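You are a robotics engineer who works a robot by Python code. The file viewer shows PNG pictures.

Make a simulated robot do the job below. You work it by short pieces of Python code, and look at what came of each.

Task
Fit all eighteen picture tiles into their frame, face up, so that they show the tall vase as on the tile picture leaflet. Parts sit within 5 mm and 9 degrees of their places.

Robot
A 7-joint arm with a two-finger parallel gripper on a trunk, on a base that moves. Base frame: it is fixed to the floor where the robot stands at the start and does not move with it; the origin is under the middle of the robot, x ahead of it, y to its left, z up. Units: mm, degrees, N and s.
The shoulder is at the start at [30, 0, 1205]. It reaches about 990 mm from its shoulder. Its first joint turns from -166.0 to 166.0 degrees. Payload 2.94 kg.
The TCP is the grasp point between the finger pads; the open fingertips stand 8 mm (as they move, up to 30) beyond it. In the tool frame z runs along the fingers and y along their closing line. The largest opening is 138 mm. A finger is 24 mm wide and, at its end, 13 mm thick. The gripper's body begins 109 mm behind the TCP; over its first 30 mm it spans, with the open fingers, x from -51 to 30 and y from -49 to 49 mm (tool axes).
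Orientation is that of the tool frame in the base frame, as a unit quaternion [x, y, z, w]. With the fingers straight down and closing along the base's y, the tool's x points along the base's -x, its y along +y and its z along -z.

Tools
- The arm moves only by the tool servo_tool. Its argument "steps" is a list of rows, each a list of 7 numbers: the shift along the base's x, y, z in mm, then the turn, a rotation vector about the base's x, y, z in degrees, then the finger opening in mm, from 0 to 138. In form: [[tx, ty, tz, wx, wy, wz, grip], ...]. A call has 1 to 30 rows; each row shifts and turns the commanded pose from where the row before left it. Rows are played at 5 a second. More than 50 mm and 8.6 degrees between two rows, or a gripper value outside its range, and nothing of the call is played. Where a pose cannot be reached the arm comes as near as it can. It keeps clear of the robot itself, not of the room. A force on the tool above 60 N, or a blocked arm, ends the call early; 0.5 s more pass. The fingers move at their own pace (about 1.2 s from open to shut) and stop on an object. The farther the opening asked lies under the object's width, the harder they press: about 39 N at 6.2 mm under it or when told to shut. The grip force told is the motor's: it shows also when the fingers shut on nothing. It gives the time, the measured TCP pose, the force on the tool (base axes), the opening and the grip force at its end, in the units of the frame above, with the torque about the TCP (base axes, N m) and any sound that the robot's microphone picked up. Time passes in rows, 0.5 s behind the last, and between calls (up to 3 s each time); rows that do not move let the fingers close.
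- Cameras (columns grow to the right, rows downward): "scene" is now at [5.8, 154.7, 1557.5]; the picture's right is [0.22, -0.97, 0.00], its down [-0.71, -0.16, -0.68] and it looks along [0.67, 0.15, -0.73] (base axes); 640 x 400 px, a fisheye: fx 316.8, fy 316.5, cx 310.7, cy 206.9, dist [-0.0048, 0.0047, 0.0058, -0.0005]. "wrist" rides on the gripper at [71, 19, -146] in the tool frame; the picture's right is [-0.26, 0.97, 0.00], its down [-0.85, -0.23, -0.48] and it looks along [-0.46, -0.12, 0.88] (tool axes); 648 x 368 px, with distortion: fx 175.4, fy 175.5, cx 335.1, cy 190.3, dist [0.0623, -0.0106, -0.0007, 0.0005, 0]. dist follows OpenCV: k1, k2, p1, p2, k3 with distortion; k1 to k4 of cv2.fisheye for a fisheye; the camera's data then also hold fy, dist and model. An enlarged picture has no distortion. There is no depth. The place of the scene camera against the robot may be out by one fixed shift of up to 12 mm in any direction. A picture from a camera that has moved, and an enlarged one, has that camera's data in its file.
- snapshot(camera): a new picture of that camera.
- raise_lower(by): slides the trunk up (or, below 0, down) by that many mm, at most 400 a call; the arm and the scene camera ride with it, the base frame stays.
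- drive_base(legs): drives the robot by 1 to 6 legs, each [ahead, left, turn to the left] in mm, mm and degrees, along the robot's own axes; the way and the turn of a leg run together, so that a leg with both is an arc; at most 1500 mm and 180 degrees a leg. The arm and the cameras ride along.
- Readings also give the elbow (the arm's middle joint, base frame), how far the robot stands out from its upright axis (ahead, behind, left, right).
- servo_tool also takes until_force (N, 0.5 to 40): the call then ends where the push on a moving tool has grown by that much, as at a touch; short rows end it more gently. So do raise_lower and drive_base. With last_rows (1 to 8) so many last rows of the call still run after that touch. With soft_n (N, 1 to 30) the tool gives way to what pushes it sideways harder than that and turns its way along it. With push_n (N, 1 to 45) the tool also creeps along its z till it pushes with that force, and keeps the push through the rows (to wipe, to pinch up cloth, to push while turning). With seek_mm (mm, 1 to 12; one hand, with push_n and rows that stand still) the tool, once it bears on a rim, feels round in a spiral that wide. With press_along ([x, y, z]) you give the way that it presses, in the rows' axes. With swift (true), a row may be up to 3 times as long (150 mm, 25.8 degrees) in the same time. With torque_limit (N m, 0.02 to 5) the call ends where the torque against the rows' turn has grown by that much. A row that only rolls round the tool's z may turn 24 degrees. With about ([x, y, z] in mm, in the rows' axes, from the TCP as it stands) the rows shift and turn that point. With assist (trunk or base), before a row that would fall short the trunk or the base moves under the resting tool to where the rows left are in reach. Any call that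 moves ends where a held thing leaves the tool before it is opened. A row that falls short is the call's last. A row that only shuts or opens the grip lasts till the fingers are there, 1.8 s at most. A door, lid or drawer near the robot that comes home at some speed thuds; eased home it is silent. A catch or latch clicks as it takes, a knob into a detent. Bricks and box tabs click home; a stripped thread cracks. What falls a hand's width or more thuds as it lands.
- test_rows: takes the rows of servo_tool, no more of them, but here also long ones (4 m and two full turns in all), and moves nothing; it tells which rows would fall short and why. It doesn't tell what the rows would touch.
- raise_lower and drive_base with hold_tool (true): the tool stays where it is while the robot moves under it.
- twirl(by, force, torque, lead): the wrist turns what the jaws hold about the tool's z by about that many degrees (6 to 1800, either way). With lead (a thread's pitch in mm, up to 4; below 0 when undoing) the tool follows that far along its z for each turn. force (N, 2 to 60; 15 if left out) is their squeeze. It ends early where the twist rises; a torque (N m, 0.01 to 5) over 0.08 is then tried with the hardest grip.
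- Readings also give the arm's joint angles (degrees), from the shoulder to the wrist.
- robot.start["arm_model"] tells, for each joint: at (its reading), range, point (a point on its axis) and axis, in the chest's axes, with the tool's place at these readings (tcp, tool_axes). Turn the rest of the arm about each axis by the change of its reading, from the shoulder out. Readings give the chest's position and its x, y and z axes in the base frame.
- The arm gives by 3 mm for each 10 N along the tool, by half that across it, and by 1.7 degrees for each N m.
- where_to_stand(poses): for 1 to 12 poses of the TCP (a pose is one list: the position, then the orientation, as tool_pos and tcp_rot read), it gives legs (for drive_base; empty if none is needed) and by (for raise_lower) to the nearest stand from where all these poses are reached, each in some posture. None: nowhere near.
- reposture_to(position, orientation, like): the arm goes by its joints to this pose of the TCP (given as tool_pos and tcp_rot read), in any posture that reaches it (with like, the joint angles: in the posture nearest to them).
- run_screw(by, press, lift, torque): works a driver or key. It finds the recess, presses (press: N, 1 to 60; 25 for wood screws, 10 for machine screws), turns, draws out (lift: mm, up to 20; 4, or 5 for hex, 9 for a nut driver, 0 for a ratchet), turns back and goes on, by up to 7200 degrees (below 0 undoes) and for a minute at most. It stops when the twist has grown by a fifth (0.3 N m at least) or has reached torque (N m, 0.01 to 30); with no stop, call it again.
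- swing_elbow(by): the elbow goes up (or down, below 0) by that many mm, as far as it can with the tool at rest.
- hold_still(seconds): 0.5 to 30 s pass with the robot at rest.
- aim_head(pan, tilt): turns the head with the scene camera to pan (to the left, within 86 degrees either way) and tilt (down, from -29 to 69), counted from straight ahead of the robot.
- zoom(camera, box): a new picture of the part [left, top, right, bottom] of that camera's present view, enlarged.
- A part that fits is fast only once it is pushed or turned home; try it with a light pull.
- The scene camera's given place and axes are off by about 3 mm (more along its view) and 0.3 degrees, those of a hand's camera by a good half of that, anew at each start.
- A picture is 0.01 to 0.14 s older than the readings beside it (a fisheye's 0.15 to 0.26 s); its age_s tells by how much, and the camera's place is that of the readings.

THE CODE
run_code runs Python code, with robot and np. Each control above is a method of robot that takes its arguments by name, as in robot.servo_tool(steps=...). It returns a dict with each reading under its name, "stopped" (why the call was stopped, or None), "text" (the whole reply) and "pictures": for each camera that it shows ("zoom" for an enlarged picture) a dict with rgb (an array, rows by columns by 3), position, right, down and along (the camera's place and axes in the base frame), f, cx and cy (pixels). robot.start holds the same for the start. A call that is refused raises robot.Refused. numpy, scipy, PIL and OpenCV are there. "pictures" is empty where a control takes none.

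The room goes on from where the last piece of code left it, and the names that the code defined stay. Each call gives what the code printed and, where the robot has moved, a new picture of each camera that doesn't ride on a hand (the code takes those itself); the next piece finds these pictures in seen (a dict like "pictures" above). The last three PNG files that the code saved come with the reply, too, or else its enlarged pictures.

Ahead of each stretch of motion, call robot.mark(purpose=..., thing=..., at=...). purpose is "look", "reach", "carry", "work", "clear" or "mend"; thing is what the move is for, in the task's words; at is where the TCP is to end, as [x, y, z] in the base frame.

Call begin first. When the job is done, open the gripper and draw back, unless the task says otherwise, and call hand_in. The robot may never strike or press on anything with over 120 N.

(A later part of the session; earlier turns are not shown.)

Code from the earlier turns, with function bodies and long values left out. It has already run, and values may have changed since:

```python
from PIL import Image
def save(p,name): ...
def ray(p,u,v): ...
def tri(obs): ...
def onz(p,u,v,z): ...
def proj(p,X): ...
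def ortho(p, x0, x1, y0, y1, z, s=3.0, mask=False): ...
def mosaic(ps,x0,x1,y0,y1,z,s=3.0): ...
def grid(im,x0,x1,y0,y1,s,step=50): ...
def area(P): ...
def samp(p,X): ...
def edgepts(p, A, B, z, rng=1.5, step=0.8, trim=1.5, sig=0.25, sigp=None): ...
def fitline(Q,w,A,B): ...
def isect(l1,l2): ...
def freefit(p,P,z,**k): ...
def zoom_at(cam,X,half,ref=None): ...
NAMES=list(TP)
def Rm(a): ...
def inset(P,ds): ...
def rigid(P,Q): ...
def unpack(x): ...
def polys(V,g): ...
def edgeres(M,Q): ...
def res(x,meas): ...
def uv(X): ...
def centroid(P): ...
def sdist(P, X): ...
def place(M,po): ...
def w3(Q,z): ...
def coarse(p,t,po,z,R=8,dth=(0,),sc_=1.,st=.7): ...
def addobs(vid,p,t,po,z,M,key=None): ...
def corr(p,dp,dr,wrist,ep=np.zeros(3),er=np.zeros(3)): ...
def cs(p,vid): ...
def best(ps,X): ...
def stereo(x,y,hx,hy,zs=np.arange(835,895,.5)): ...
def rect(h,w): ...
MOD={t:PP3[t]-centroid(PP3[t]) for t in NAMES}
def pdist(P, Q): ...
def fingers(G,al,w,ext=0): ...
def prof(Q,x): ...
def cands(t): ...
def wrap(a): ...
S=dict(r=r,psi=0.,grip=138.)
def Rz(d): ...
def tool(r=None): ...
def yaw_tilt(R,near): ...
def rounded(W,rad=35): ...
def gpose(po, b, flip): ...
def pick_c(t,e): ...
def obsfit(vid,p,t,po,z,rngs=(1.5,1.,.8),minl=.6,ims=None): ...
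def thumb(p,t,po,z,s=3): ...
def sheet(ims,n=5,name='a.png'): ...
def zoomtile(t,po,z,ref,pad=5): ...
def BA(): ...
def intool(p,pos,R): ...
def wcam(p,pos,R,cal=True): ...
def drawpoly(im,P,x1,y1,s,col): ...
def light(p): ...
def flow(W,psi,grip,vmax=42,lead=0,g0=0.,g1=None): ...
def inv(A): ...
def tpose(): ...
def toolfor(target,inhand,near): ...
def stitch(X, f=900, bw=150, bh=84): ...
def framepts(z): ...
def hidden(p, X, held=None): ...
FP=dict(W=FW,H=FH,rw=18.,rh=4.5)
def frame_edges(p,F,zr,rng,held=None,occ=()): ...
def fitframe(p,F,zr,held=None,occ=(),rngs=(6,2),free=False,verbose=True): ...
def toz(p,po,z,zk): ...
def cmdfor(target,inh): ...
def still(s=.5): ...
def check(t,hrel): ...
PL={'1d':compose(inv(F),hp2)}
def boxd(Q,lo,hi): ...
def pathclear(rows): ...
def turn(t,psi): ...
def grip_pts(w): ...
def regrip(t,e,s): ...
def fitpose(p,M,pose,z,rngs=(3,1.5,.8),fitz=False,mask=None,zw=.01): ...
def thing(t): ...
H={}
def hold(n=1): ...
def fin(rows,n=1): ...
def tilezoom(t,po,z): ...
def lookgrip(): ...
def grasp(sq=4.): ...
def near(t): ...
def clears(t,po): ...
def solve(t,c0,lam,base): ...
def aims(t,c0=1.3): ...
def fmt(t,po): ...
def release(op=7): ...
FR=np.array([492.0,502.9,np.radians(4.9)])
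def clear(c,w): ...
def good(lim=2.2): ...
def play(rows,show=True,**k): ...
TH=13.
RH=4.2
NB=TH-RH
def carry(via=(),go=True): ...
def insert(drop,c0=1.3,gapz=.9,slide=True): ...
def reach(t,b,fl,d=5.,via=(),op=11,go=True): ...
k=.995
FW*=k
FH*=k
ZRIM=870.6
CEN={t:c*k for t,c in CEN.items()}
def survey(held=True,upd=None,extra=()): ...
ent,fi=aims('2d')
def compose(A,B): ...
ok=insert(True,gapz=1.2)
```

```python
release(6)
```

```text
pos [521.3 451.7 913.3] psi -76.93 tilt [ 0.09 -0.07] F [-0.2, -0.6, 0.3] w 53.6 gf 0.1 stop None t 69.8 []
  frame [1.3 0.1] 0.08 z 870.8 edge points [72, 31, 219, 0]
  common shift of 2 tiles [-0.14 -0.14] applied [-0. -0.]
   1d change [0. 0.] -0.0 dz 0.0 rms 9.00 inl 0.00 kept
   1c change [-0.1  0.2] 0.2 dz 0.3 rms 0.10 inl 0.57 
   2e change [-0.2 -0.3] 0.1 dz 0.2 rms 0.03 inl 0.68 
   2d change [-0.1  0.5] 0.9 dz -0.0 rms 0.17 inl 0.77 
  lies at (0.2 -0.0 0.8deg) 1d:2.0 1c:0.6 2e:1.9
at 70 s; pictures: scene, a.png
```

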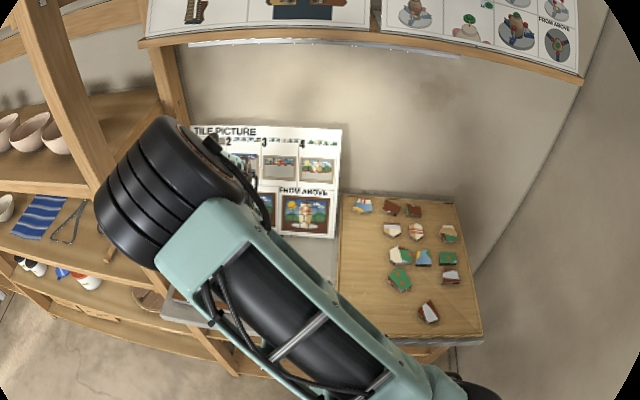

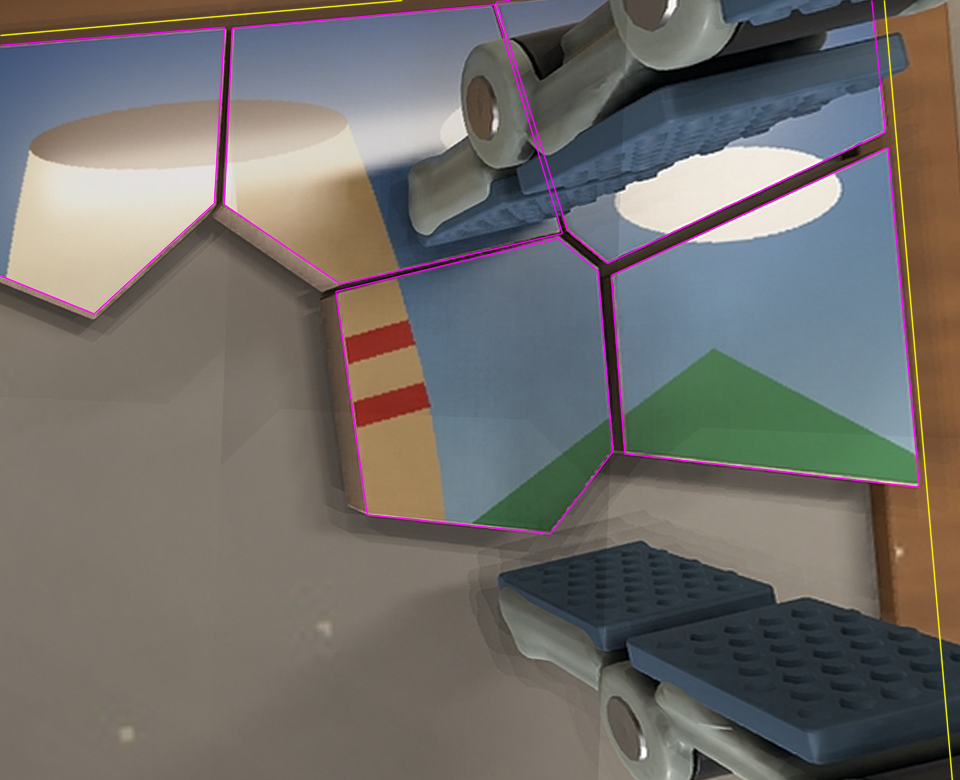

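```python
b=regrip('2c','d-e',2)
ok=reach('2c',b,-122,d=4.,via=[(590,230)]);print(ok)
if ok: ok=grasp()
if ok: print(carry(via=[(590,220)]))
```

```text
2c d-e s 2 w 55.5 tray 20.6 frame -11.2
2c reach [736.4  34. ] -122.2 18 {'leaflet': 66, 'post': 136, 'side': 130, 'wall': 121}
pos [736.9  35.7 895.8] psi -121.85 tilt [ 0.41 -0.03] F [0.8, 0.4, 0.3] w 66.2 gf 0.0 stop None t 73.7 []
grip point off [1.7 0.5] angle -0.3 ztop 867.1 0.09 1.0
True
pos [736.8  35.6 896.1] psi -121.95 tilt [ 0.11 -0.2 ] F [-0.4, 0.0, 0.2] w 55.3 gf 18.5 stop None t 74.8 []
held: w 55.3 vs 55.5 hrel [-27.6 -27.7 -28.4 -28.4] pose [ 0.1 -0.8] angle -0.5 0.11 0.97
2c carry [514.2 502.3] 55.6 25 {'leaflet': 75, 'post': 105, 'side': 105, 'wall': 121}
pos [514.2 502.  926.1] psi 55.54 tilt [-0.31  0.1 ] F [-0.6, -0.1, -0.3] w 55.3 gf 18.0 stop None t 80.1 []
  in hand moved [ 0.01 -0.16] 0.33 dz -0.2 rms 0.17 inl 0.91
  frame [-0.5 -0.9] -0.01 z 870.4 edge points [84, 108, 187, 88]
  common shift of 3 tiles [ 0.08 -0.13] applied [ 0. -0.]
   1c change [ 0.1 -0.1] -0.1 dz -1.1 rms 0.13 inl 0.43 kept
   1b change [0.2 0.5] 0.2 dz -2.7 rms 0.04 inl 0.52 kept
   2d change [ 0.3 -0.1] 0.2 dz 0.1 rms 0.14 inl 0.92 
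  held at (-1.8 1.2 -0.0deg) 1c:4.2 1b:1.4 2d:2.7 bottom above floor 18.9
  entry (-2.4 0.7 -0.3deg) 1c:4.3 1b:2.3 2d:2.3
  final (-0.3 -0.3 -0.0deg) 1c:2.0 1b:1.2 2d:1.1
True
at 80 s; pictures: scene, b.png, a.png
```

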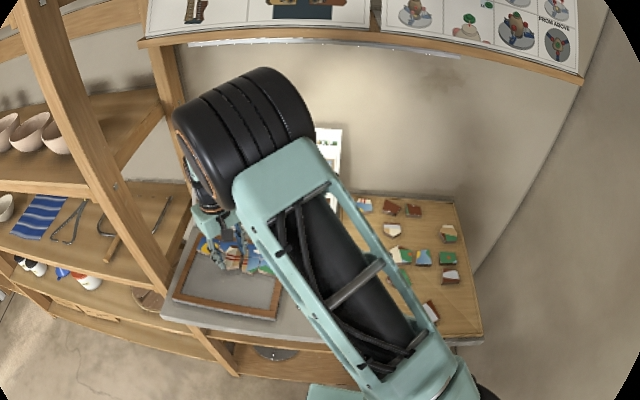

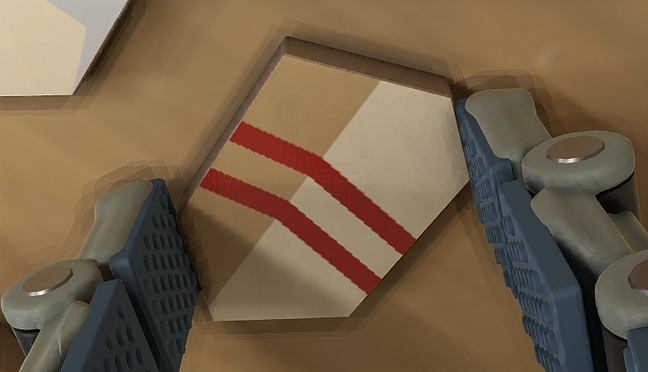

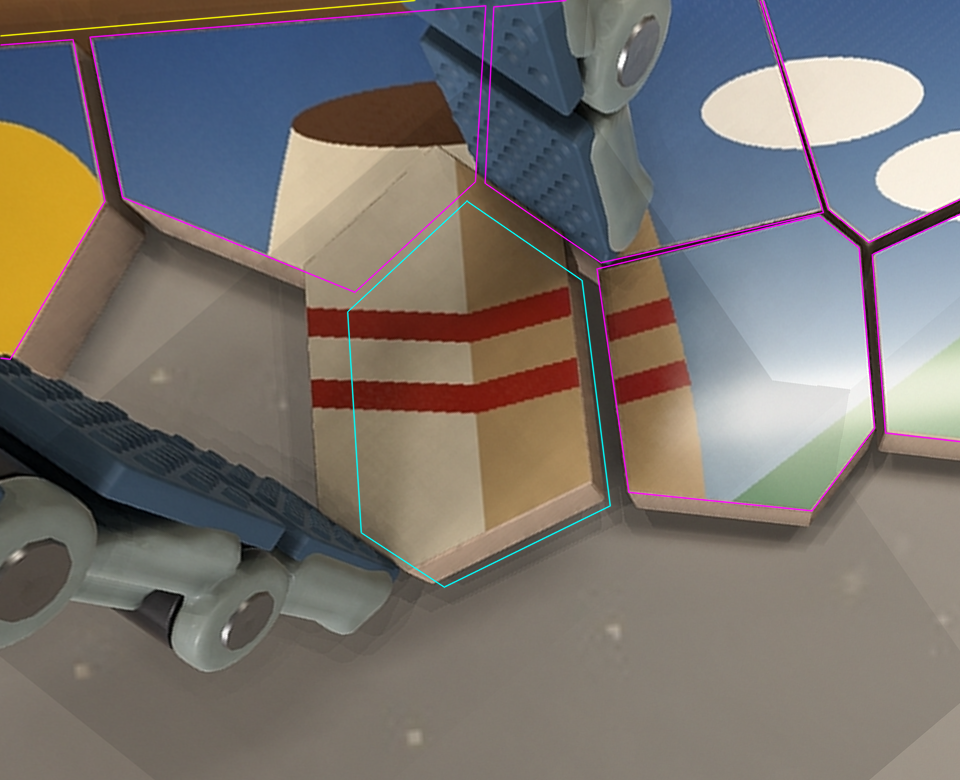

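```python
def good(lim=2.4):
    t=H['t'];c=clears(t,H['cur']);print('  min clearance %.1f'%min(c.values()));return min(c.values())>-.1 and np.linalg.norm(H['cur'][:2]-CEN[t])<lim and abs(np.degrees(H['cur'][2]))<1.5
def seated(): return abs(H['seat'][0])<2.2 and H['seat'][1]>.55
ok=insert(True,c0=1.,gapz=.9)
if ok and good():
    release(6);Image.open('a.png').save('c.png')
    if seated():
        b=regrip('2b','c-l',6)
        ok=reach('2b',b,96,d=4.,via=[(625,170),(740,175)]);print(ok)
        if ok: print(grasp())
```

```text
pos [517.3 501.4 910.7] psi 55.54 tilt [-0.21  0.15] F [-0.6, 0.4, -0.2] w 55.3 gf 18.9 stop None t 82.0 []
  in hand moved [-0.17  0.2 ] -0.14 dz 0.0 rms 0.13 inl 0.95
  frame [0.6 0.7] 0.07 z 869.9 edge points [82, 102, 179, 95]
  common shift of 3 tiles [ 0.03 -0.15] applied [ 0. -0.]
   1c change [ 0.2 -0.2] -0.4 dz -0.8 rms 0.16 inl 0.35 kept
   1b change [0.1 0.5] 0.1 dz -2.7 rms 0.04 inl 0.59 
   2d change [ 0.  -0.2] 0.1 dz -0.2 rms 0.12 inl 0.65 
  held at (-0.2 -1.3 -0.2deg) 1c:1.3 1b:2.1 2d:0.3 bottom above floor 4.0
  aim (0.1 -0.5 -0.0deg) 1c:1.6 1b:1.3 2d:1.0 tips above neighbours 0.3
  min clearance 0.3
pos [517.5 501.5 911.1] psi 55.54 tilt [-0.15  0.05] F [-0.1, 0.9, 1.1] w 61.7 gf 0.0 stop None t 82.6 []
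  frame [0.6 0.7] 0.08 z 870.0 edge points [81, 102, 179, 95]
  common shift of 4 tiles [-0.09 -0.12] applied [-0. -0.]
   1c change [0.4 0.2] -0.2 dz 1.5 rms 0.15 inl 0.44 kept
   1b change [-0.1 -0.7] 0.2 dz 0.2 rms 0.13 inl 0.74 
   2d change [-0.1 -0.1] -0.1 dz -0.2 rms 0.12 inl 0.90 
   2c change [-0.1 -0.4] 0.7 dz -1.3 rms 0.14 inl 0.91 
  lies at (-0.4 -1.7 0.5deg) 1c:1.3 1b:1.8 2d:0.2
2b c-l s 6 w 54.7 tray 30.0 frame -11.3
2b reach [801.6 206. ] 96.3 19 {'leaflet': 18, 'post': 107, 'side': 107, 'wall': 75}
pos [803.1 205.7 897.5] psi 96.49 tilt [-0.26  0.23] F [0.0, -1.2, -0.2] w 65.3 gf 0.2 stop None t 86.7 []
grip point off [0.5 0.3] angle 0.1 ztop 869.9 0.12 1.0
True
pos [803.1 205.7 897.8] psi 96.16 tilt [-0.25  0.07] F [-0.1, 0.1, -0.1] w 54.8 gf 12.3 stop None t 87.3 []
held: w 54.8 vs 54.7 hrel [-29.3 -27.7 -27.9 -27.3] pose [-6.  -0.4] angle 0.5 0.12 0.99
True
at 87 s; pictures: scene, c.png, a.png, b.png
```

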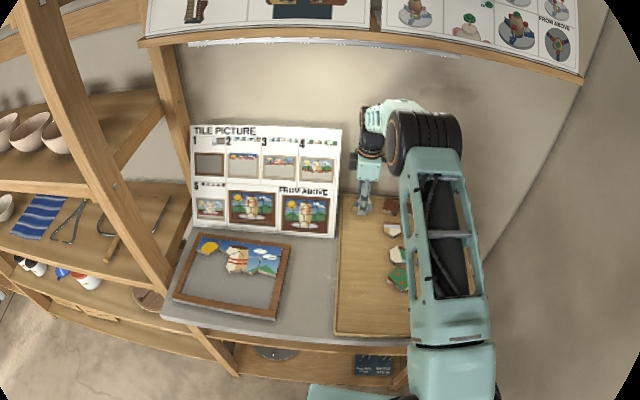

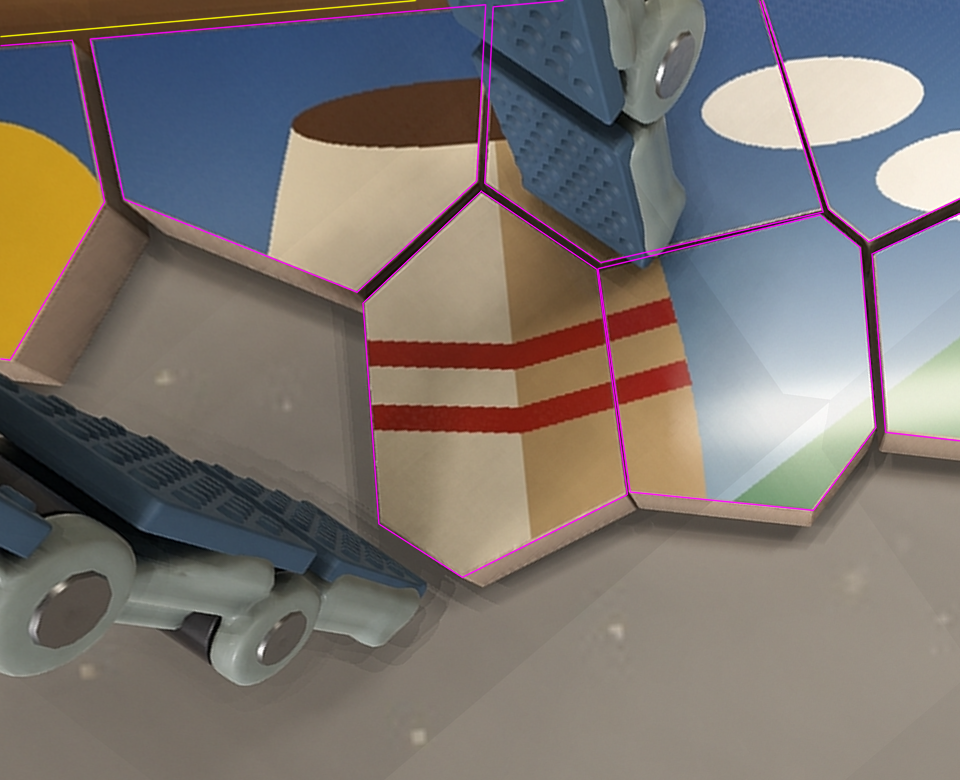

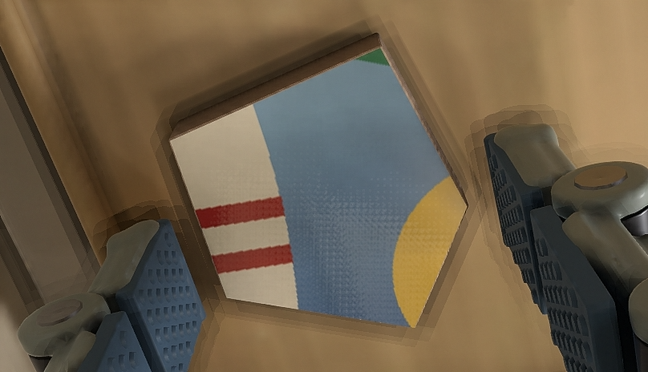

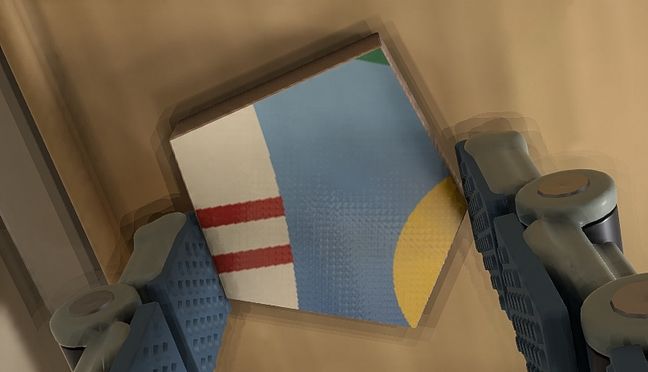

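```python
print(carry(via=[(740,165),(610,185)]))
```

```text
2b carry [521.1 548.6] 3.1 19 {'leaflet': 18, 'post': 79, 'side': 76, 'wall': 75}
pos [523.4 549.3 928.7] psi 3.09 tilt [0.11 0.12] F [0.9, -0.1, -0.3] w 54.8 gf 18.6 stop None t 91.6 []
  in hand moved [ 0.12 -0.09] -0.45 dz -0.7 rms 0.10 inl 1.00
  frame [ 1.5 -0.6] -0.0 z 872.2 edge points [34, 147, 198, 153]
  common shift of 2 tiles [ 0.04 -0.07] applied [ 0. -0.]
   1b change [-0.   0.4] -0.3 dz 0.0 rms 0.03 inl 0.38 kept
   1a change [-0.3 -0.1] -0.5 dz 0.0 rms 0.01 inl 0.10 kept
   2c change [-0.8 -0.3] 0.0 dz -5.0 rms 0.12 inl 0.42 kept
  held at (0.5 -0.8 -0.4deg) 1b:1.4 1a:2.0 2c:2.4 bottom above floor 19.6
  entry (-0.7 -0.7 -0.0deg) 1b:2.7 1a:2.5 2c:2.6
  final (0.5 -1.0 0.0deg) 1b:1.4 1a:2.0 2c:2.3
True
at 92 s; pictures: scene, a.png
```

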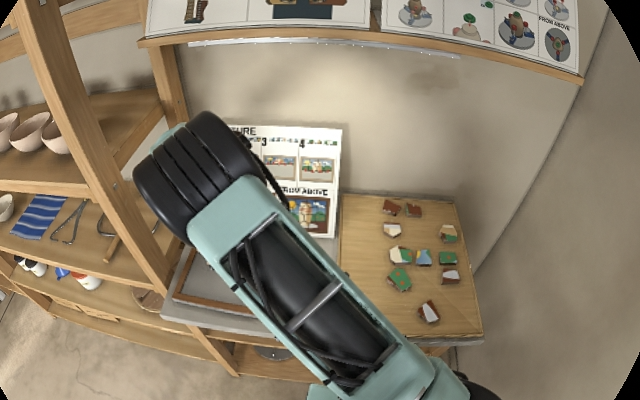

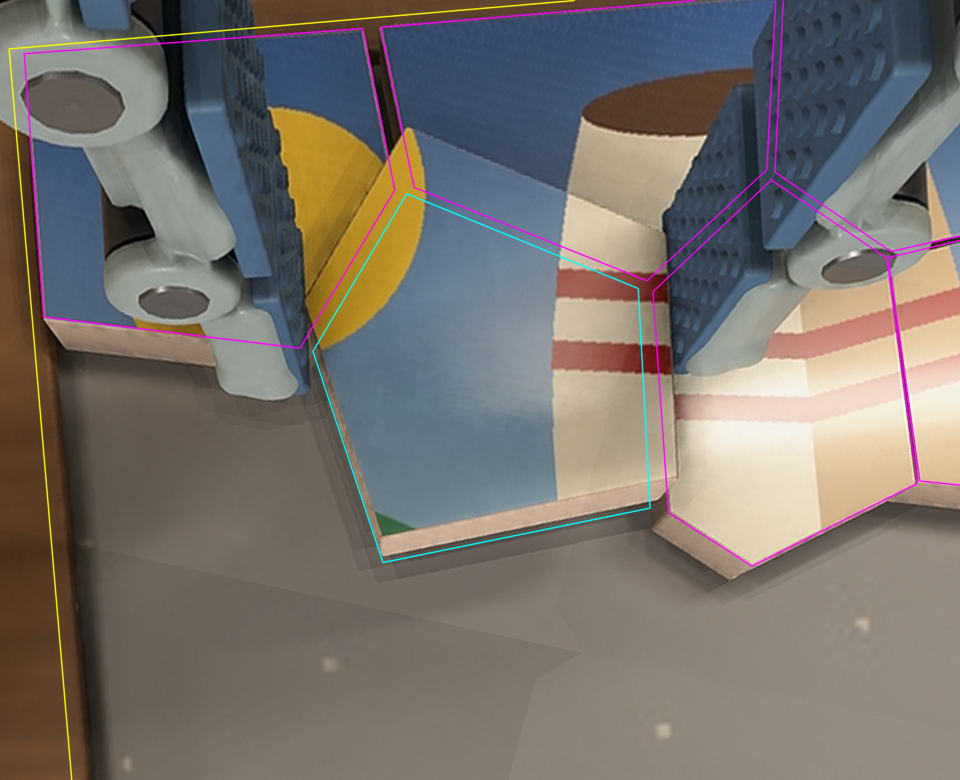

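```python
ok=insert(True,c0=1.,gapz=1.)
if ok and good():
    release(6);Image.open('a.png').save('c.png')
    if seated():
        b=regrip('2a','b-m',-14)
        ok=reach('2a',b,111,d=4.2);print(ok)
        if ok: print(grasp())
```

```text
pos [522.8 550.2 912.7] psi 3.67 tilt [-0.12  0.23] F [-0.2, 0.0, -1.3] w 54.8 gf 18.6 stop None t 93.3 []
  in hand moved [-0.03 -0.12] 0.11 dz -0.5 rms 0.08 inl 1.00
  frame [ 0.6 -0. ] 0.07 z 871.2 edge points [34, 147, 180, 149]
  common shift of 3 tiles [-0.04  0.19] applied [-0.  0.]
   1b change [-0.2  0.5] -0.3 dz 0.0 rms 0.04 inl 0.39 kept
   1a change [-0.4  0. ] -0.4 dz -0.1 rms 0.01 inl 0.11 kept
   2c change [-0.5  0. ] 0.2 dz -2.5 rms 0.17 inl 0.50 kept
  held at (0.8 -0.7 0.2deg) 1b:1.3 1a:1.5 2c:2.7 bottom above floor 4.6
  aim (0.5 -1.0 0.0deg) 1b:1.4 1a:2.0 2c:2.3 tips above neighbours 1.0
  min clearance 1.3
pos [522.9 550.2 912.6] psi 3.67 tilt [-0.12  0.23] F [-0.1, 0.5, -0.5] w 61.1 gf 0.1 stop None t 93.9 []
  frame [ 0.6 -0.1] 0.07 z 871.1 edge points [36, 147, 179, 144]
  common shift of 3 tiles [-0.02  0.18] applied [-0.  0.]
   1b change [-0.1  0.7] -0.2 dz -1.2 rms 0.04 inl 0.65 
   1a change [-0.2  0. ] 0.1 dz 0.0 rms 0.04 inl 0.19 kept
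   2c change [-0.5  0.1] 0.2 dz -2.2 rms 0.18 inl 0.48 kept
   2b change [0.6 0.3] -0.8 dz -1.1 rms 0.16 inl 0.86 
  lies at (1.4 -0.4 -0.6deg) 1b:0.4 1a:1.3 2c:2.8
2a b-m s -14 w 49.7 tray 15.4 frame -11.2
2a reach [ 6.495e+02 -1.000e-01] 111.4 20 {'leaflet': 68, 'post': 79, 'side': 76, 'wall': 251}
pos [ 6.503e+02 -2.000e-01  8.978e+02] psi 111.35 tilt [-0.19  0.13] F [-0.2, 0.0, 0.8] w 61.1 gf 0.0 stop None t 98.2 []
grip point off [1.2 0.7] angle 0.3 ztop 868.7 0.09 1.0
True
pos [6.503e+02 1.000e-01 8.979e+02] psi 111.35 tilt [-0.09  0.06] F [-0.2, 0.2, -0.9] w 49.9 gf 18.9 stop None t 99.3 []
held: w 49.9 vs 49.7 hrel [-29.4 -27.5 -28.8 -28.8] pose [14.7 -1.2] angle 0.7 0.1 0.97
True
at 99 s; pictures: scene, c.png, a.png, b.png
```

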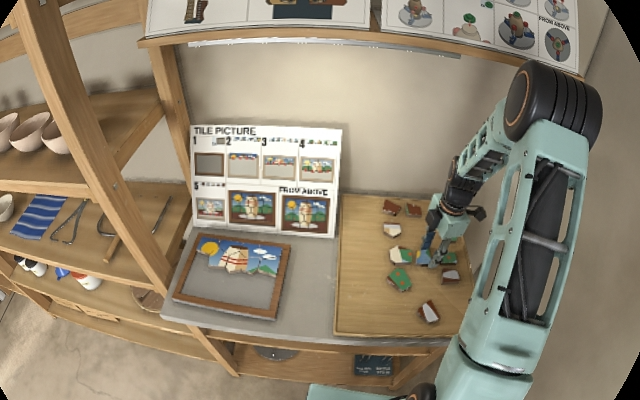

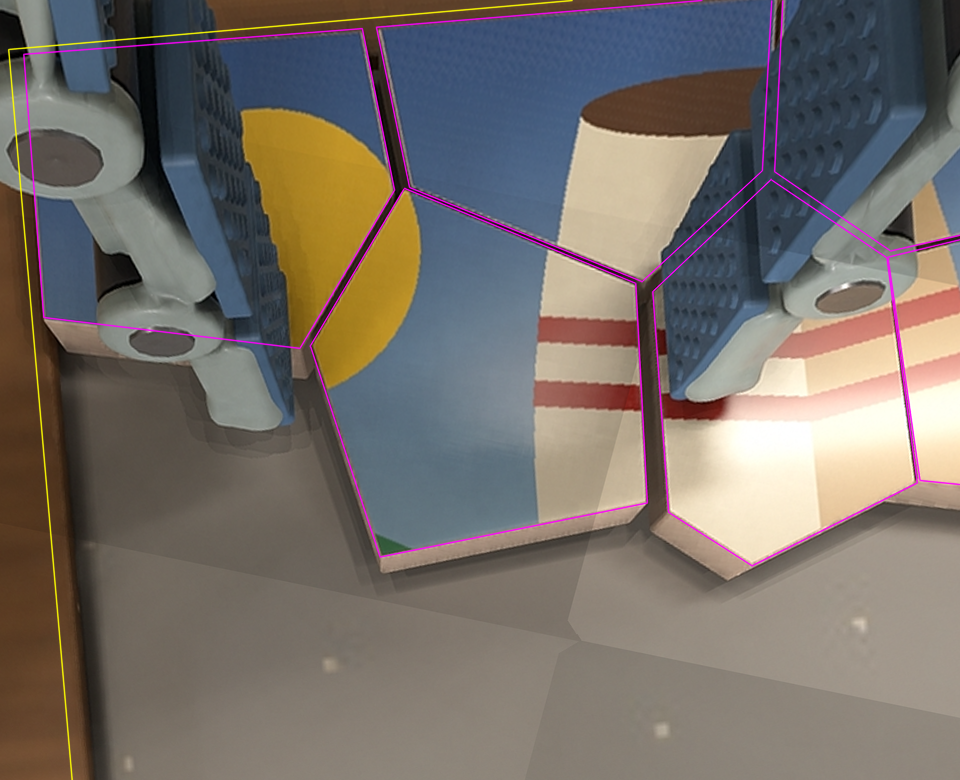

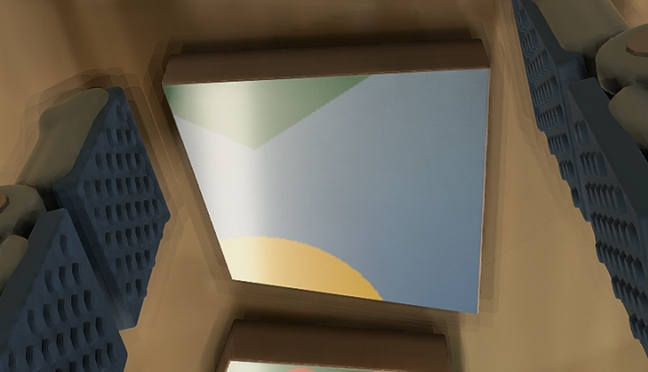

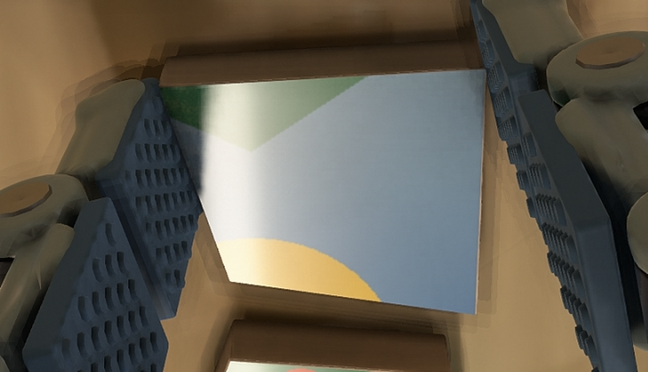

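```python
print(carry())
```

```text
2a carry [487.3 593.4] 17.7 21 {'leaflet': 80, 'post': 29, 'side': 23, 'wall': 251}
pos [488.9 595.5 926.3] psi 18.06 tilt [-0.11 -0.02] F [0.0, 1.3, -1.2] w 49.9 gf 18.4 stop None t 104.0 []
  in hand moved [ 0.01 -0.14] 0.02 dz -0.1 rms 0.10 inl 0.99
  frame [ 1. -0.] 0.11 z 870.1 edge points [75, 147, 247, 86]
  common shift of 5 tiles [-0.1   0.13] applied [-0.  0.]
   1a change [-0.3  0.3] -0.1 dz 0.0 rms 0.04 inl 0.42 kept
   2b change [0.  0.2] -0.1 dz 0.0 rms 0.05 inl 0.33 kept
  held at (0.4 0.6 -0.2deg) 1a:1.6 2b:2.8 left:1.0 bottom above floor 18.8
  entry (-0.8 -0.5 -0.4deg) 1a:2.7 2b:2.1 left:2.0
  final (0.5 -0.5 0.0deg) 1a:1.3 2b:1.6 left:2.1
True
at 104 s; pictures: scene, a.png
```

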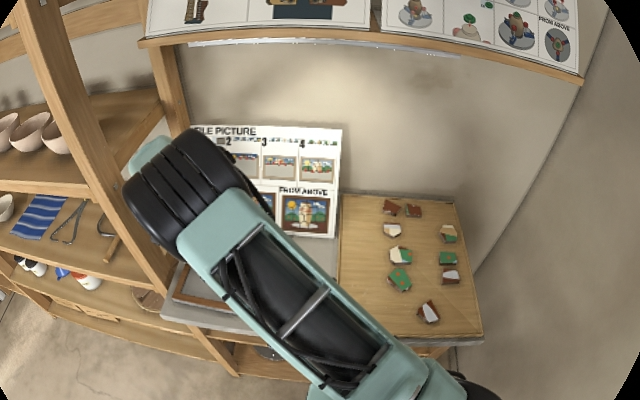

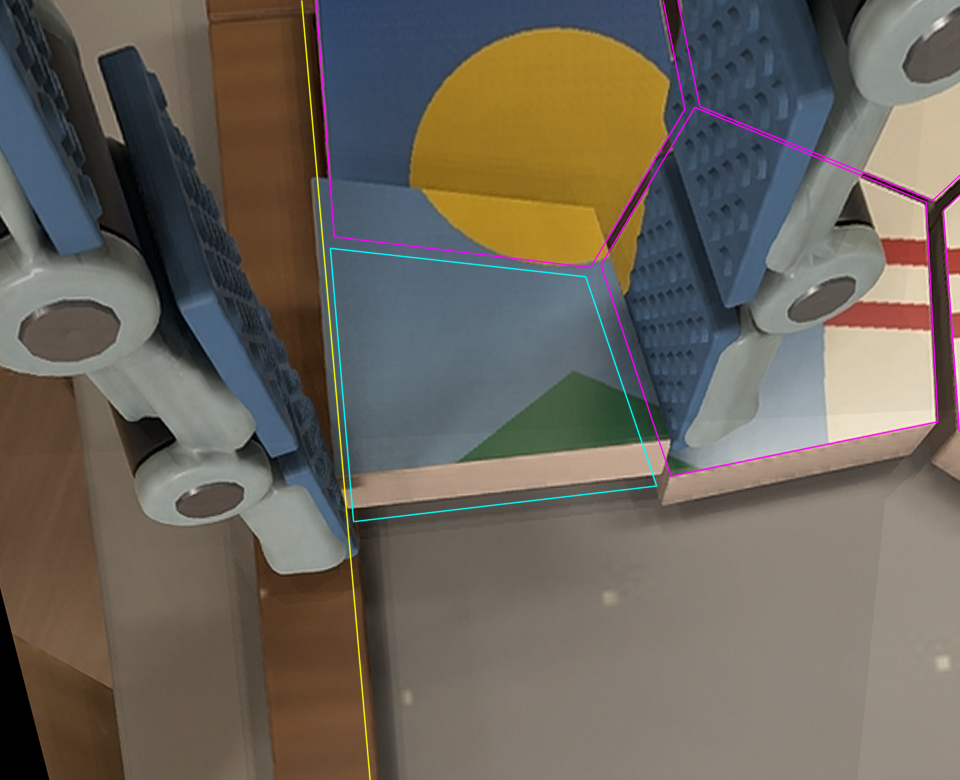

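```python
def good(lim=2.4):
    t=H['t'];c=clears(t,H['cur']);rim=min([v for k,v in c.items() if k not in MOD]+[9]);print('  min clearance %.1f, rim %.1f'%(min(c.values()),rim))
    return min(c.values())>-.1 and rim>.7 and np.linalg.norm(H['cur'][:2]-CEN[t])<lim and abs(np.degrees(H['cur'][2]))<1.5
ok=insert(True,c0=1.2,gapz=.9)
if ok and good():
    release(6);Image.open('a.png').save('c.png')
    if seated():
        b=regrip('3d','h-R2',8)
        ok=reach('3d',b,30,d=4.6);print(ok)
        if ok: print(grasp())
```

```text
pos [489.1 592.3 911.8] psi 18.06 tilt [-0.11 -0.02] F [0.7, 0.5, -1.4] w 49.9 gf 18.7 stop None t 105.7 []
  in hand moved [0.03 0.01] 0.01 dz -0.0 rms 0.12 inl 0.98
  frame [ 0.9 -1.3] 0.09 z 870.2 edge points [74, 147, 247, 82]
  common shift of 5 tiles [-0.11  0.13] applied [-0.  0.]
   1a change [-0.4  0.2] -0.0 dz 0.4 rms 0.04 inl 0.33 kept
   2b change [-0.   0.1] -0.3 dz -0.7 rms 0.03 inl 0.24 kept
  held at (0.6 -1.4 -0.1deg) 1a:1.1 2b:0.8 left:3.0 bottom above floor 4.1
  aim (0.5 -0.5 0.0deg) 1a:1.3 2b:1.6 left:2.1 tips above neighbours 1.1
  min clearance 0.8, rim 3.0
pos [489.1 592.4 911.9] psi 18.06 tilt [-0.11 -0.02] F [-0.8, -0.8, 0.2] w 56.1 gf 0.0 stop None t 106.3 []
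  frame [ 0.9 -1.2] 0.09 z 870.3 edge points [75, 147, 247, 81]
  common shift of 5 tiles [-0.11  0.12] applied [-0.  0.]
   1a change [-0.5  0.2] -0.0 dz 1.0 rms 0.09 inl 0.59 
   2b change [-0.1  0.1] -0.4 dz -0.8 rms 0.05 inl 0.42 kept
   2a change [-0.3  0.9] -0.5 dz 7.7 rms 0.10 inl 0.71 
  lies at (0.3 -0.5 -0.6deg) 1a:1.1 2b:1.9 left:1.9
at 106 s; pictures: scene, a.png, c.png
```

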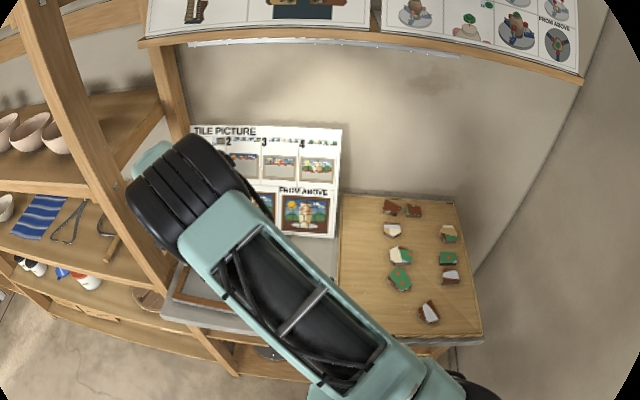

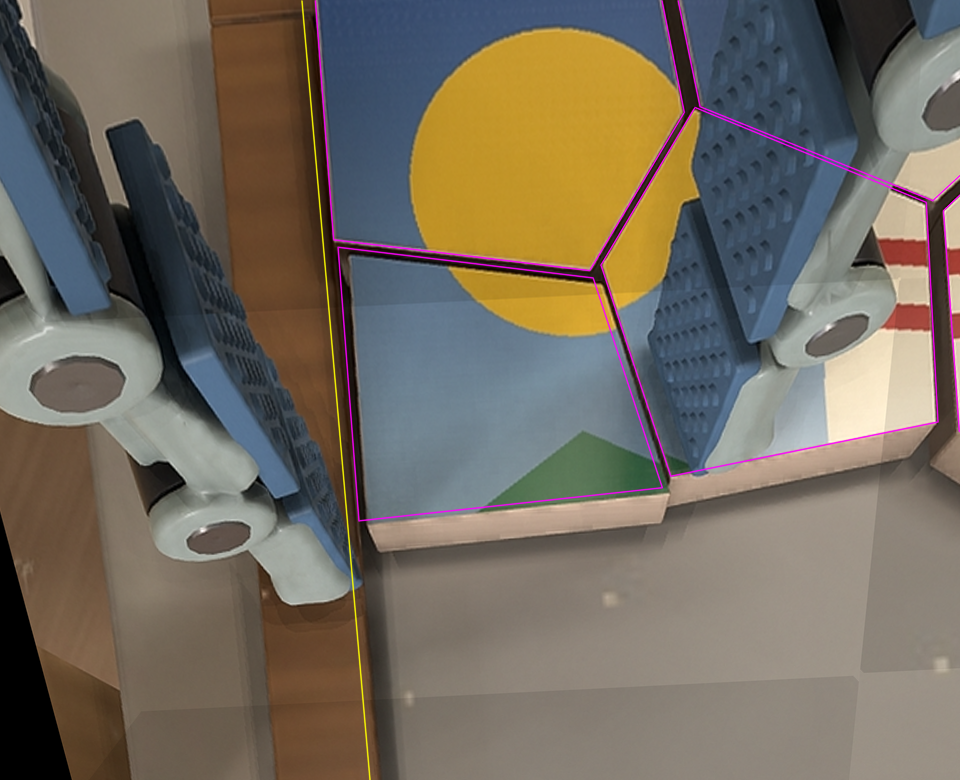

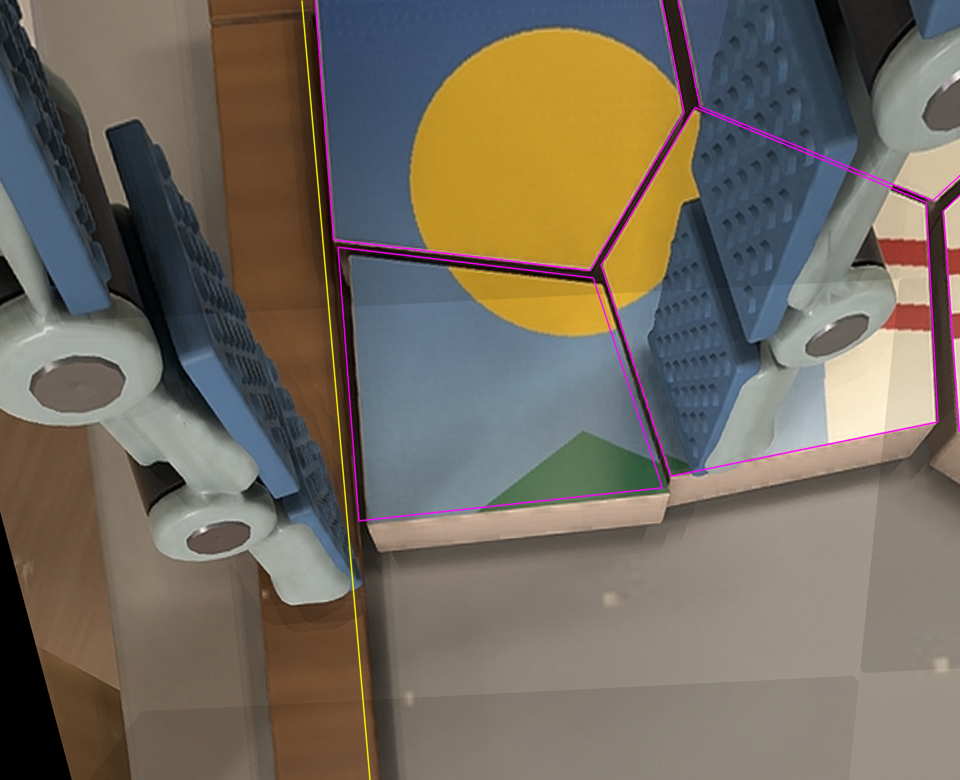

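```python
_coarse=coarse
def coarse(p,t,po,z,R=8,dth=(0,),sc_=.977,st=.7): return _coarse(p,t,po,z,R,dth,sc_,st)
def refit(t,p=None):
    p=p or H['sv']['p'];F,zz=H['F'],H['zr']+NB
    po,s=coarse(p,t,compose(F,H['cur'] if t==H['t'] else PL[t]),zz,R=2.5,dth=(-2,-1,0,1,2),st=.35)
    po,z,rms,inl=fitpose(p,MOD[t],po,zz,rngs=(.7,.6,.5),fitz=True,mask=lambda X:hidden(p,X),zw=.05)
    PL[t]=compose(inv(F),toz(p,po,z,zz));H['seat']=(z-zz,inl);print('  refit',t,fmt(t,PL[t]),'dz %.1f rms %.2f inl %.2f'%(z-zz,rms,inl))
    c=compose(F,np.r_[CEN[t],0]);x1,y1=c[0]+65,c[1]+80;im=ortho(p,x1-130,x1,y1-160,y1,zz,6)
    for o in PL: drawpoly(im,place(MOD[o],compose(F,PL[o])),x1,y1,6,(255,0,255))
    drawpoly(im,place(rect(FH,FW),F),x1,y1,6,(255,255,0));Image.fromarray(im).save('c.png')
def release(op=6):
    t=H['t'];robot.mark(purpose='clear',thing=thing(t),at=[float(x) for x in S['cmd'][:3]]);r=play([[0,0,0,0,0,0,H['b']['w']+op]])
    PL[t]=H['cur'].copy();survey(False,near(t),extra=[t]);refit(t)
refit('2a')
```

```text
refit 2a (-0.7 -1.9 -0.6deg) 1a:1.9 2b:0.8 left:3.4 dz -1.4 rms 0.07 inl 0.81
at 106 s; pictures: c.png
```

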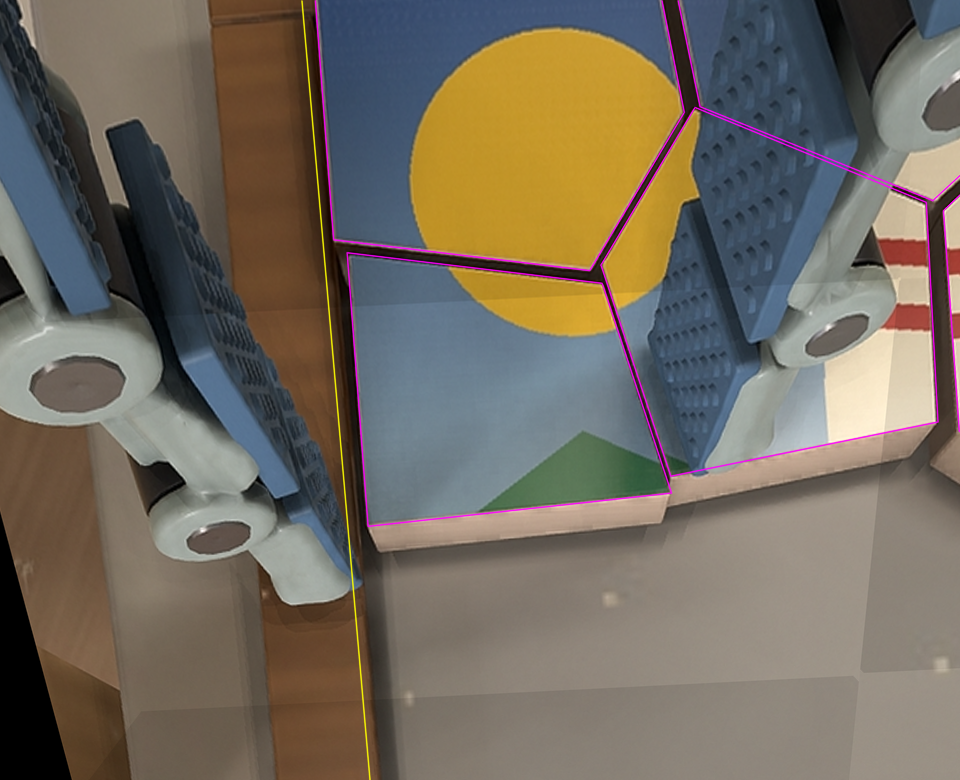

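```python
b=regrip('3d','h-R2',8)
ok=reach('3d',b,30,d=4.7);print(ok)
if ok: ok=grasp()
if ok: print(carry())
```

```text
3d h-R2 s 8 w 53.9 tray 18.8 frame -11.3
3d reach [570.3  84.9] 29.8 19 {'leaflet': 122, 'post': 30, 'side': 26, 'wall': 307}
pos [573.2  85.1 897.6] psi 29.55 tilt [0.11 0.03] F [-0.5, -0.2, -0.1] w 64.7 gf 0.2 stop None t 110.4 []
grip point off [-0.6  0.1] angle 0.5 ztop 869.1 0.09 0.99
True
pos [573.3  85.  897.6] psi 30.02 tilt [0.08 0.14] F [-0.2, -0.5, -0.2] w 54.2 gf 23.2 stop None t 111.2 []
held: w 54.2 vs 53.9 hrel [-29.1 -27.  -28.3 -28.2] pose [-9.3 -3.9] angle -0.1 0.1 0.98
3d carry [478.8 424.9] 83.1 14 {'leaflet': 129, 'post': 186, 'side': 187, 'wall': 306}
pos [481.3 427.1 926.3] psi 83.03 tilt [0.09 0.08] F [1.0, -0.3, -0.5] w 54.2 gf 22.1 stop None t 114.2 []
  in hand moved [-0.08 -0.21] -0.33 dz 1.0 rms 0.13 inl 0.97
  frame [1.1 1.7] -0.06 z 870.7 edge points [35, 145, 174, 8]
  common shift of 2 tiles [ 0.11 -0.33] applied [ 0. -0.]
   2e change [ 0.1 -0.6] -0.3 dz -0.4 rms 0.05 inl 0.47 kept
   2d change [0.1 0.1] 1.6 dz 0.0 rms 0.14 inl 0.28 kept
  held at (-0.1 0.9 -0.4deg) 2e:1.6 2d:1.1 right:2.6 bottom above floor 18.7
  entry (-1.4 0.5 0.0deg) 2e:2.9 2d:2.3 right:2.3
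  final (0.2 -0.2 0.2deg) 2e:1.2 2d:1.7 right:1.5
True
at 114 s; pictures: scene, b.png, a.png
```

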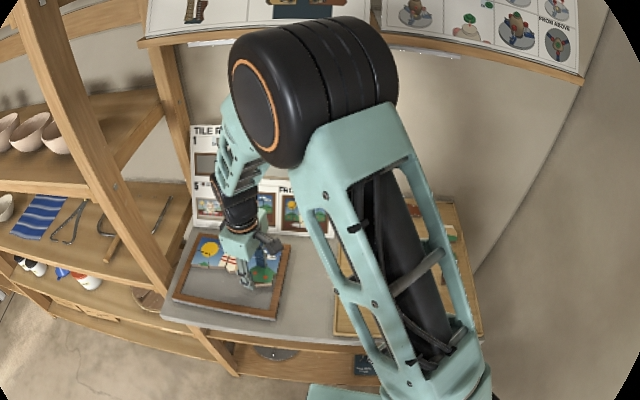

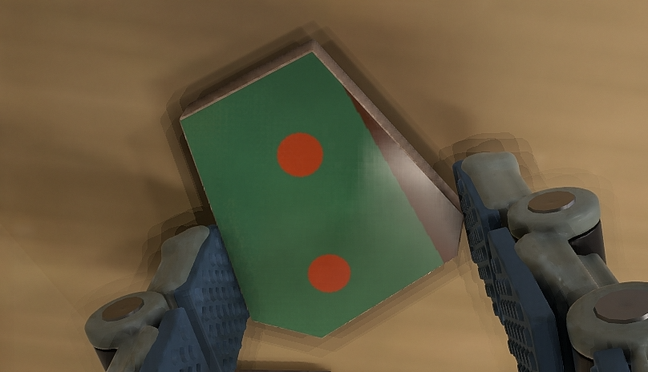

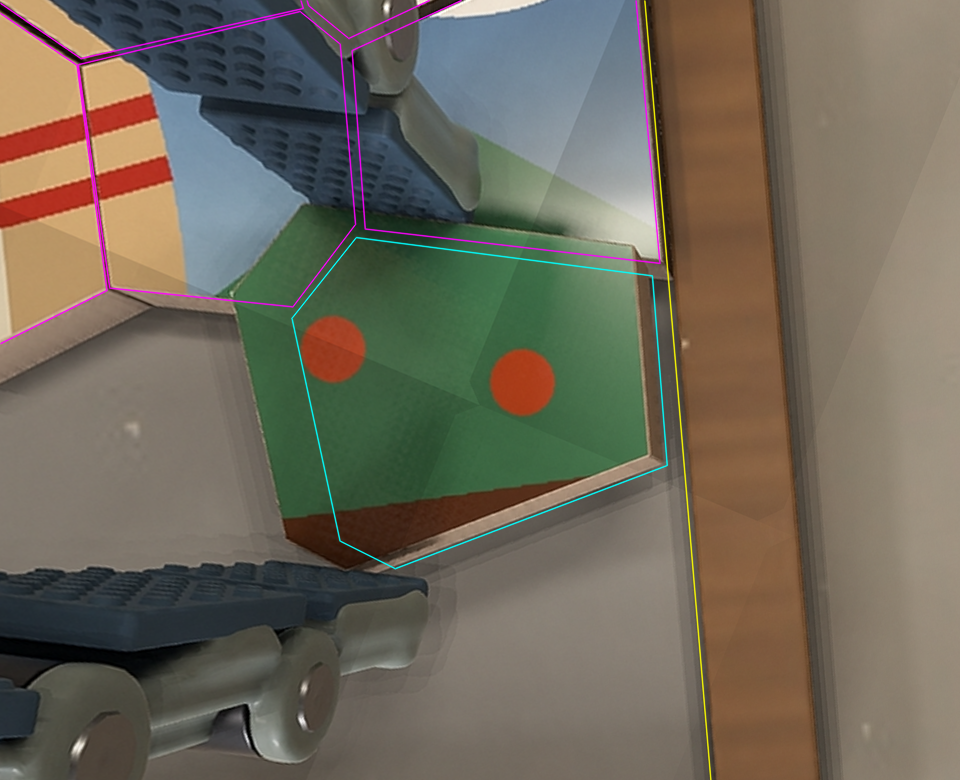

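```python
_play2=play
def play(rows,show=True,**k):
    r=_play2(rows,show,**k);return r
def sync(a=.5): S['cmd']=S['cmd']*(1-a)+a*np.r_[tool()[0],S['psi']]
ok=insert(True,c0=1.,gapz=.9)
if ok and good():
    release(6)
    if seated():
        sync(.8);b=regrip('3c','k-j',10)
        ok=reach('3c',b,25,d=4.4);print(ok)
        if ok: print(grasp())
```

```text
pos [480.6 425.5 912.7] psi 83.51 tilt [-0.16  0.01] F [-0.5, -0.2, -0.5] w 54.2 gf 21.9 stop None t 116.3 []
  in hand moved [-0.1  -0.09] 0.02 dz 1.0 rms 0.14 inl 0.97
  frame [0.1 0.7] -0.06 z 870.8 edge points [36, 131, 179, 0]
  common shift of 1 tiles [-0.15 -0.27] applied [-0. -0.]
   2e change [ 0.2 -0.4] -0.2 dz 0.0 rms 0.04 inl 0.46 kept
   2d change [0. 0.] 1.2 dz 0.0 rms 0.16 inl 0.32 kept
  held at (0.2 0.3 0.1deg) 2e:1.3 2d:1.4 right:2.0 bottom above floor 5.0
  aim (0.5 -0.2 0.1deg) 2e:1.0 2d:1.6 right:1.5 tips above neighbours 1.4
  min clearance 1.3, rim 2.0
pos [480.7 425.5 912.7] psi 83.51 tilt [-0.16  0.01] F [0.1, 0.4, 0.5] w 60.2 gf 0.1 stop None t 116.8 []
  frame [0.1 0.7] -0.04 z 870.8 edge points [34, 131, 175, 0]
  common shift of 1 tiles [-0.15 -0.28] applied [-0. -0.]
   2e change [ 0.2 -0.4] -0.1 dz -0.1 rms 0.05 inl 0.57 
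   2d change [-0.  -0.1] 0.9 dz 0.1 rms 0.14 inl 0.46 kept
  refit 3d (-0.2 0.3 0.0deg) 2e:2.1 2d:1.6 right:2.1 dz -0.4 rms 0.12 inl 0.94
3c k-j s 10 w 54.7 tray 30.0 frame -11.2
3c reach [758.1 -61.8] 25.7 20 {'leaflet': 74, 'post': 187, 'side': 189, 'wall': 140}
pos [759.8 -61.8 896.6] psi 25.88 tilt [0.11 0.03] F [-0.7, 0.2, -0.3] w 65.2 gf 0.1 stop None t 121.1 []
grip point off [ 0.5 -0.9] angle -0.4 ztop 869.9 0.15 0.95
True
pos [759.  -61.3 896.4] psi 25.88 tilt [ 0.14 -0.09] F [-0.2, 0.1, 2.4] w 54.8 gf 21.9 stop None t 121.9 []
held: w 54.8 vs 54.7 hrel [-27.9 -27.3 -27.7 -26.4] pose [-10.5  -0.1] angle 0.5 0.13 0.99
True
at 122 s; pictures: scene, c.png, a.png, b.png
```

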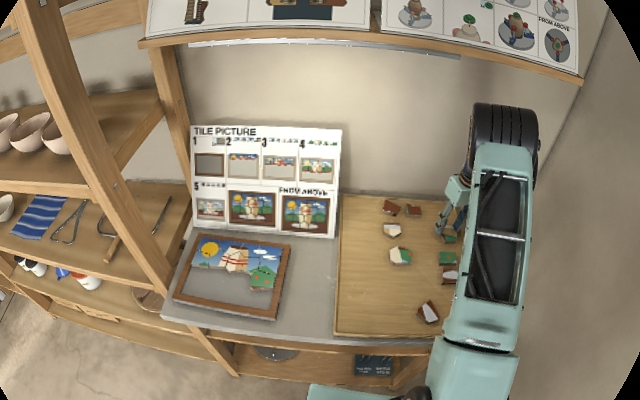

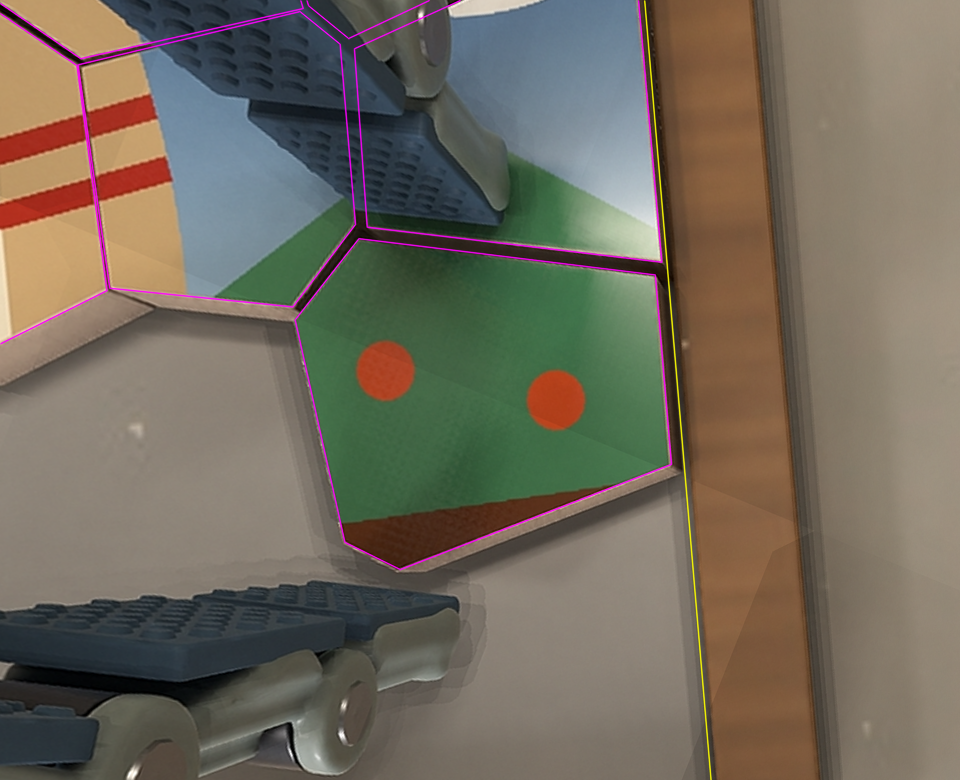

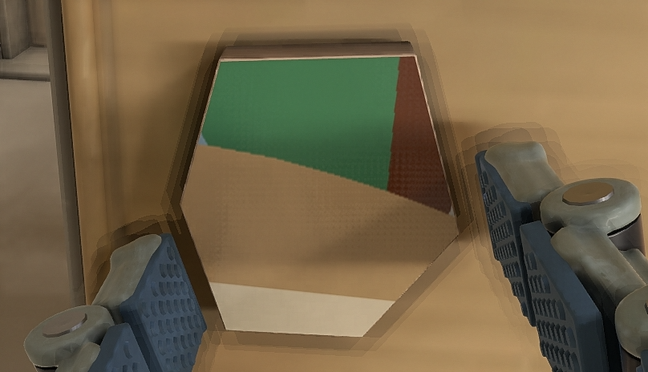

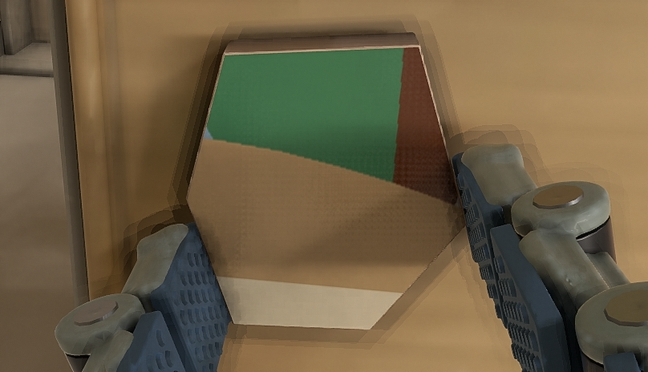

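```python
sync(.4);print(carry())
```

```text
3c carry [463.1 482.4] 115.8 21 {'leaflet': 69, 'post': 125, 'side': 125, 'wall': 140}
pos [464.7 482.2 925.4] psi 115.58 tilt [-0.16 -0.04] F [0.0, 0.1, -0.4] w 54.8 gf 22.0 stop None t 126.4 []
  in hand moved [-0.12 -0.03] 0.08 dz -0.1 rms 0.11 inl 1.00
  frame [ 1.  -0.1] 0.06 z 871.3 edge points [132, 130, 94, 65]
  common shift of 6 tiles [-0.05 -0.  ] applied [-0. -0.]
   2d change [0. 0.] 0.0 dz -0.4 rms 0.13 inl 0.98 
   2c change [ 0.2 -0. ] 0.0 dz -1.4 rms 0.13 inl 0.51 kept
   3d change [-0.   0.1] -0.5 dz 0.2 rms 0.15 inl 1.00 
  held at (-2.4 0.8 0.0deg) 2d:4.5 2c:2.7 3d:2.3 bottom above floor 18.0
  entry (-2.2 1.0 0.2deg) 2d:4.4 2c:2.5 3d:2.5
  final (-0.4 -0.1 0.1deg) 2d:2.4 2c:1.1 3d:1.2
True
at 126 s; pictures: scene, a.png
```

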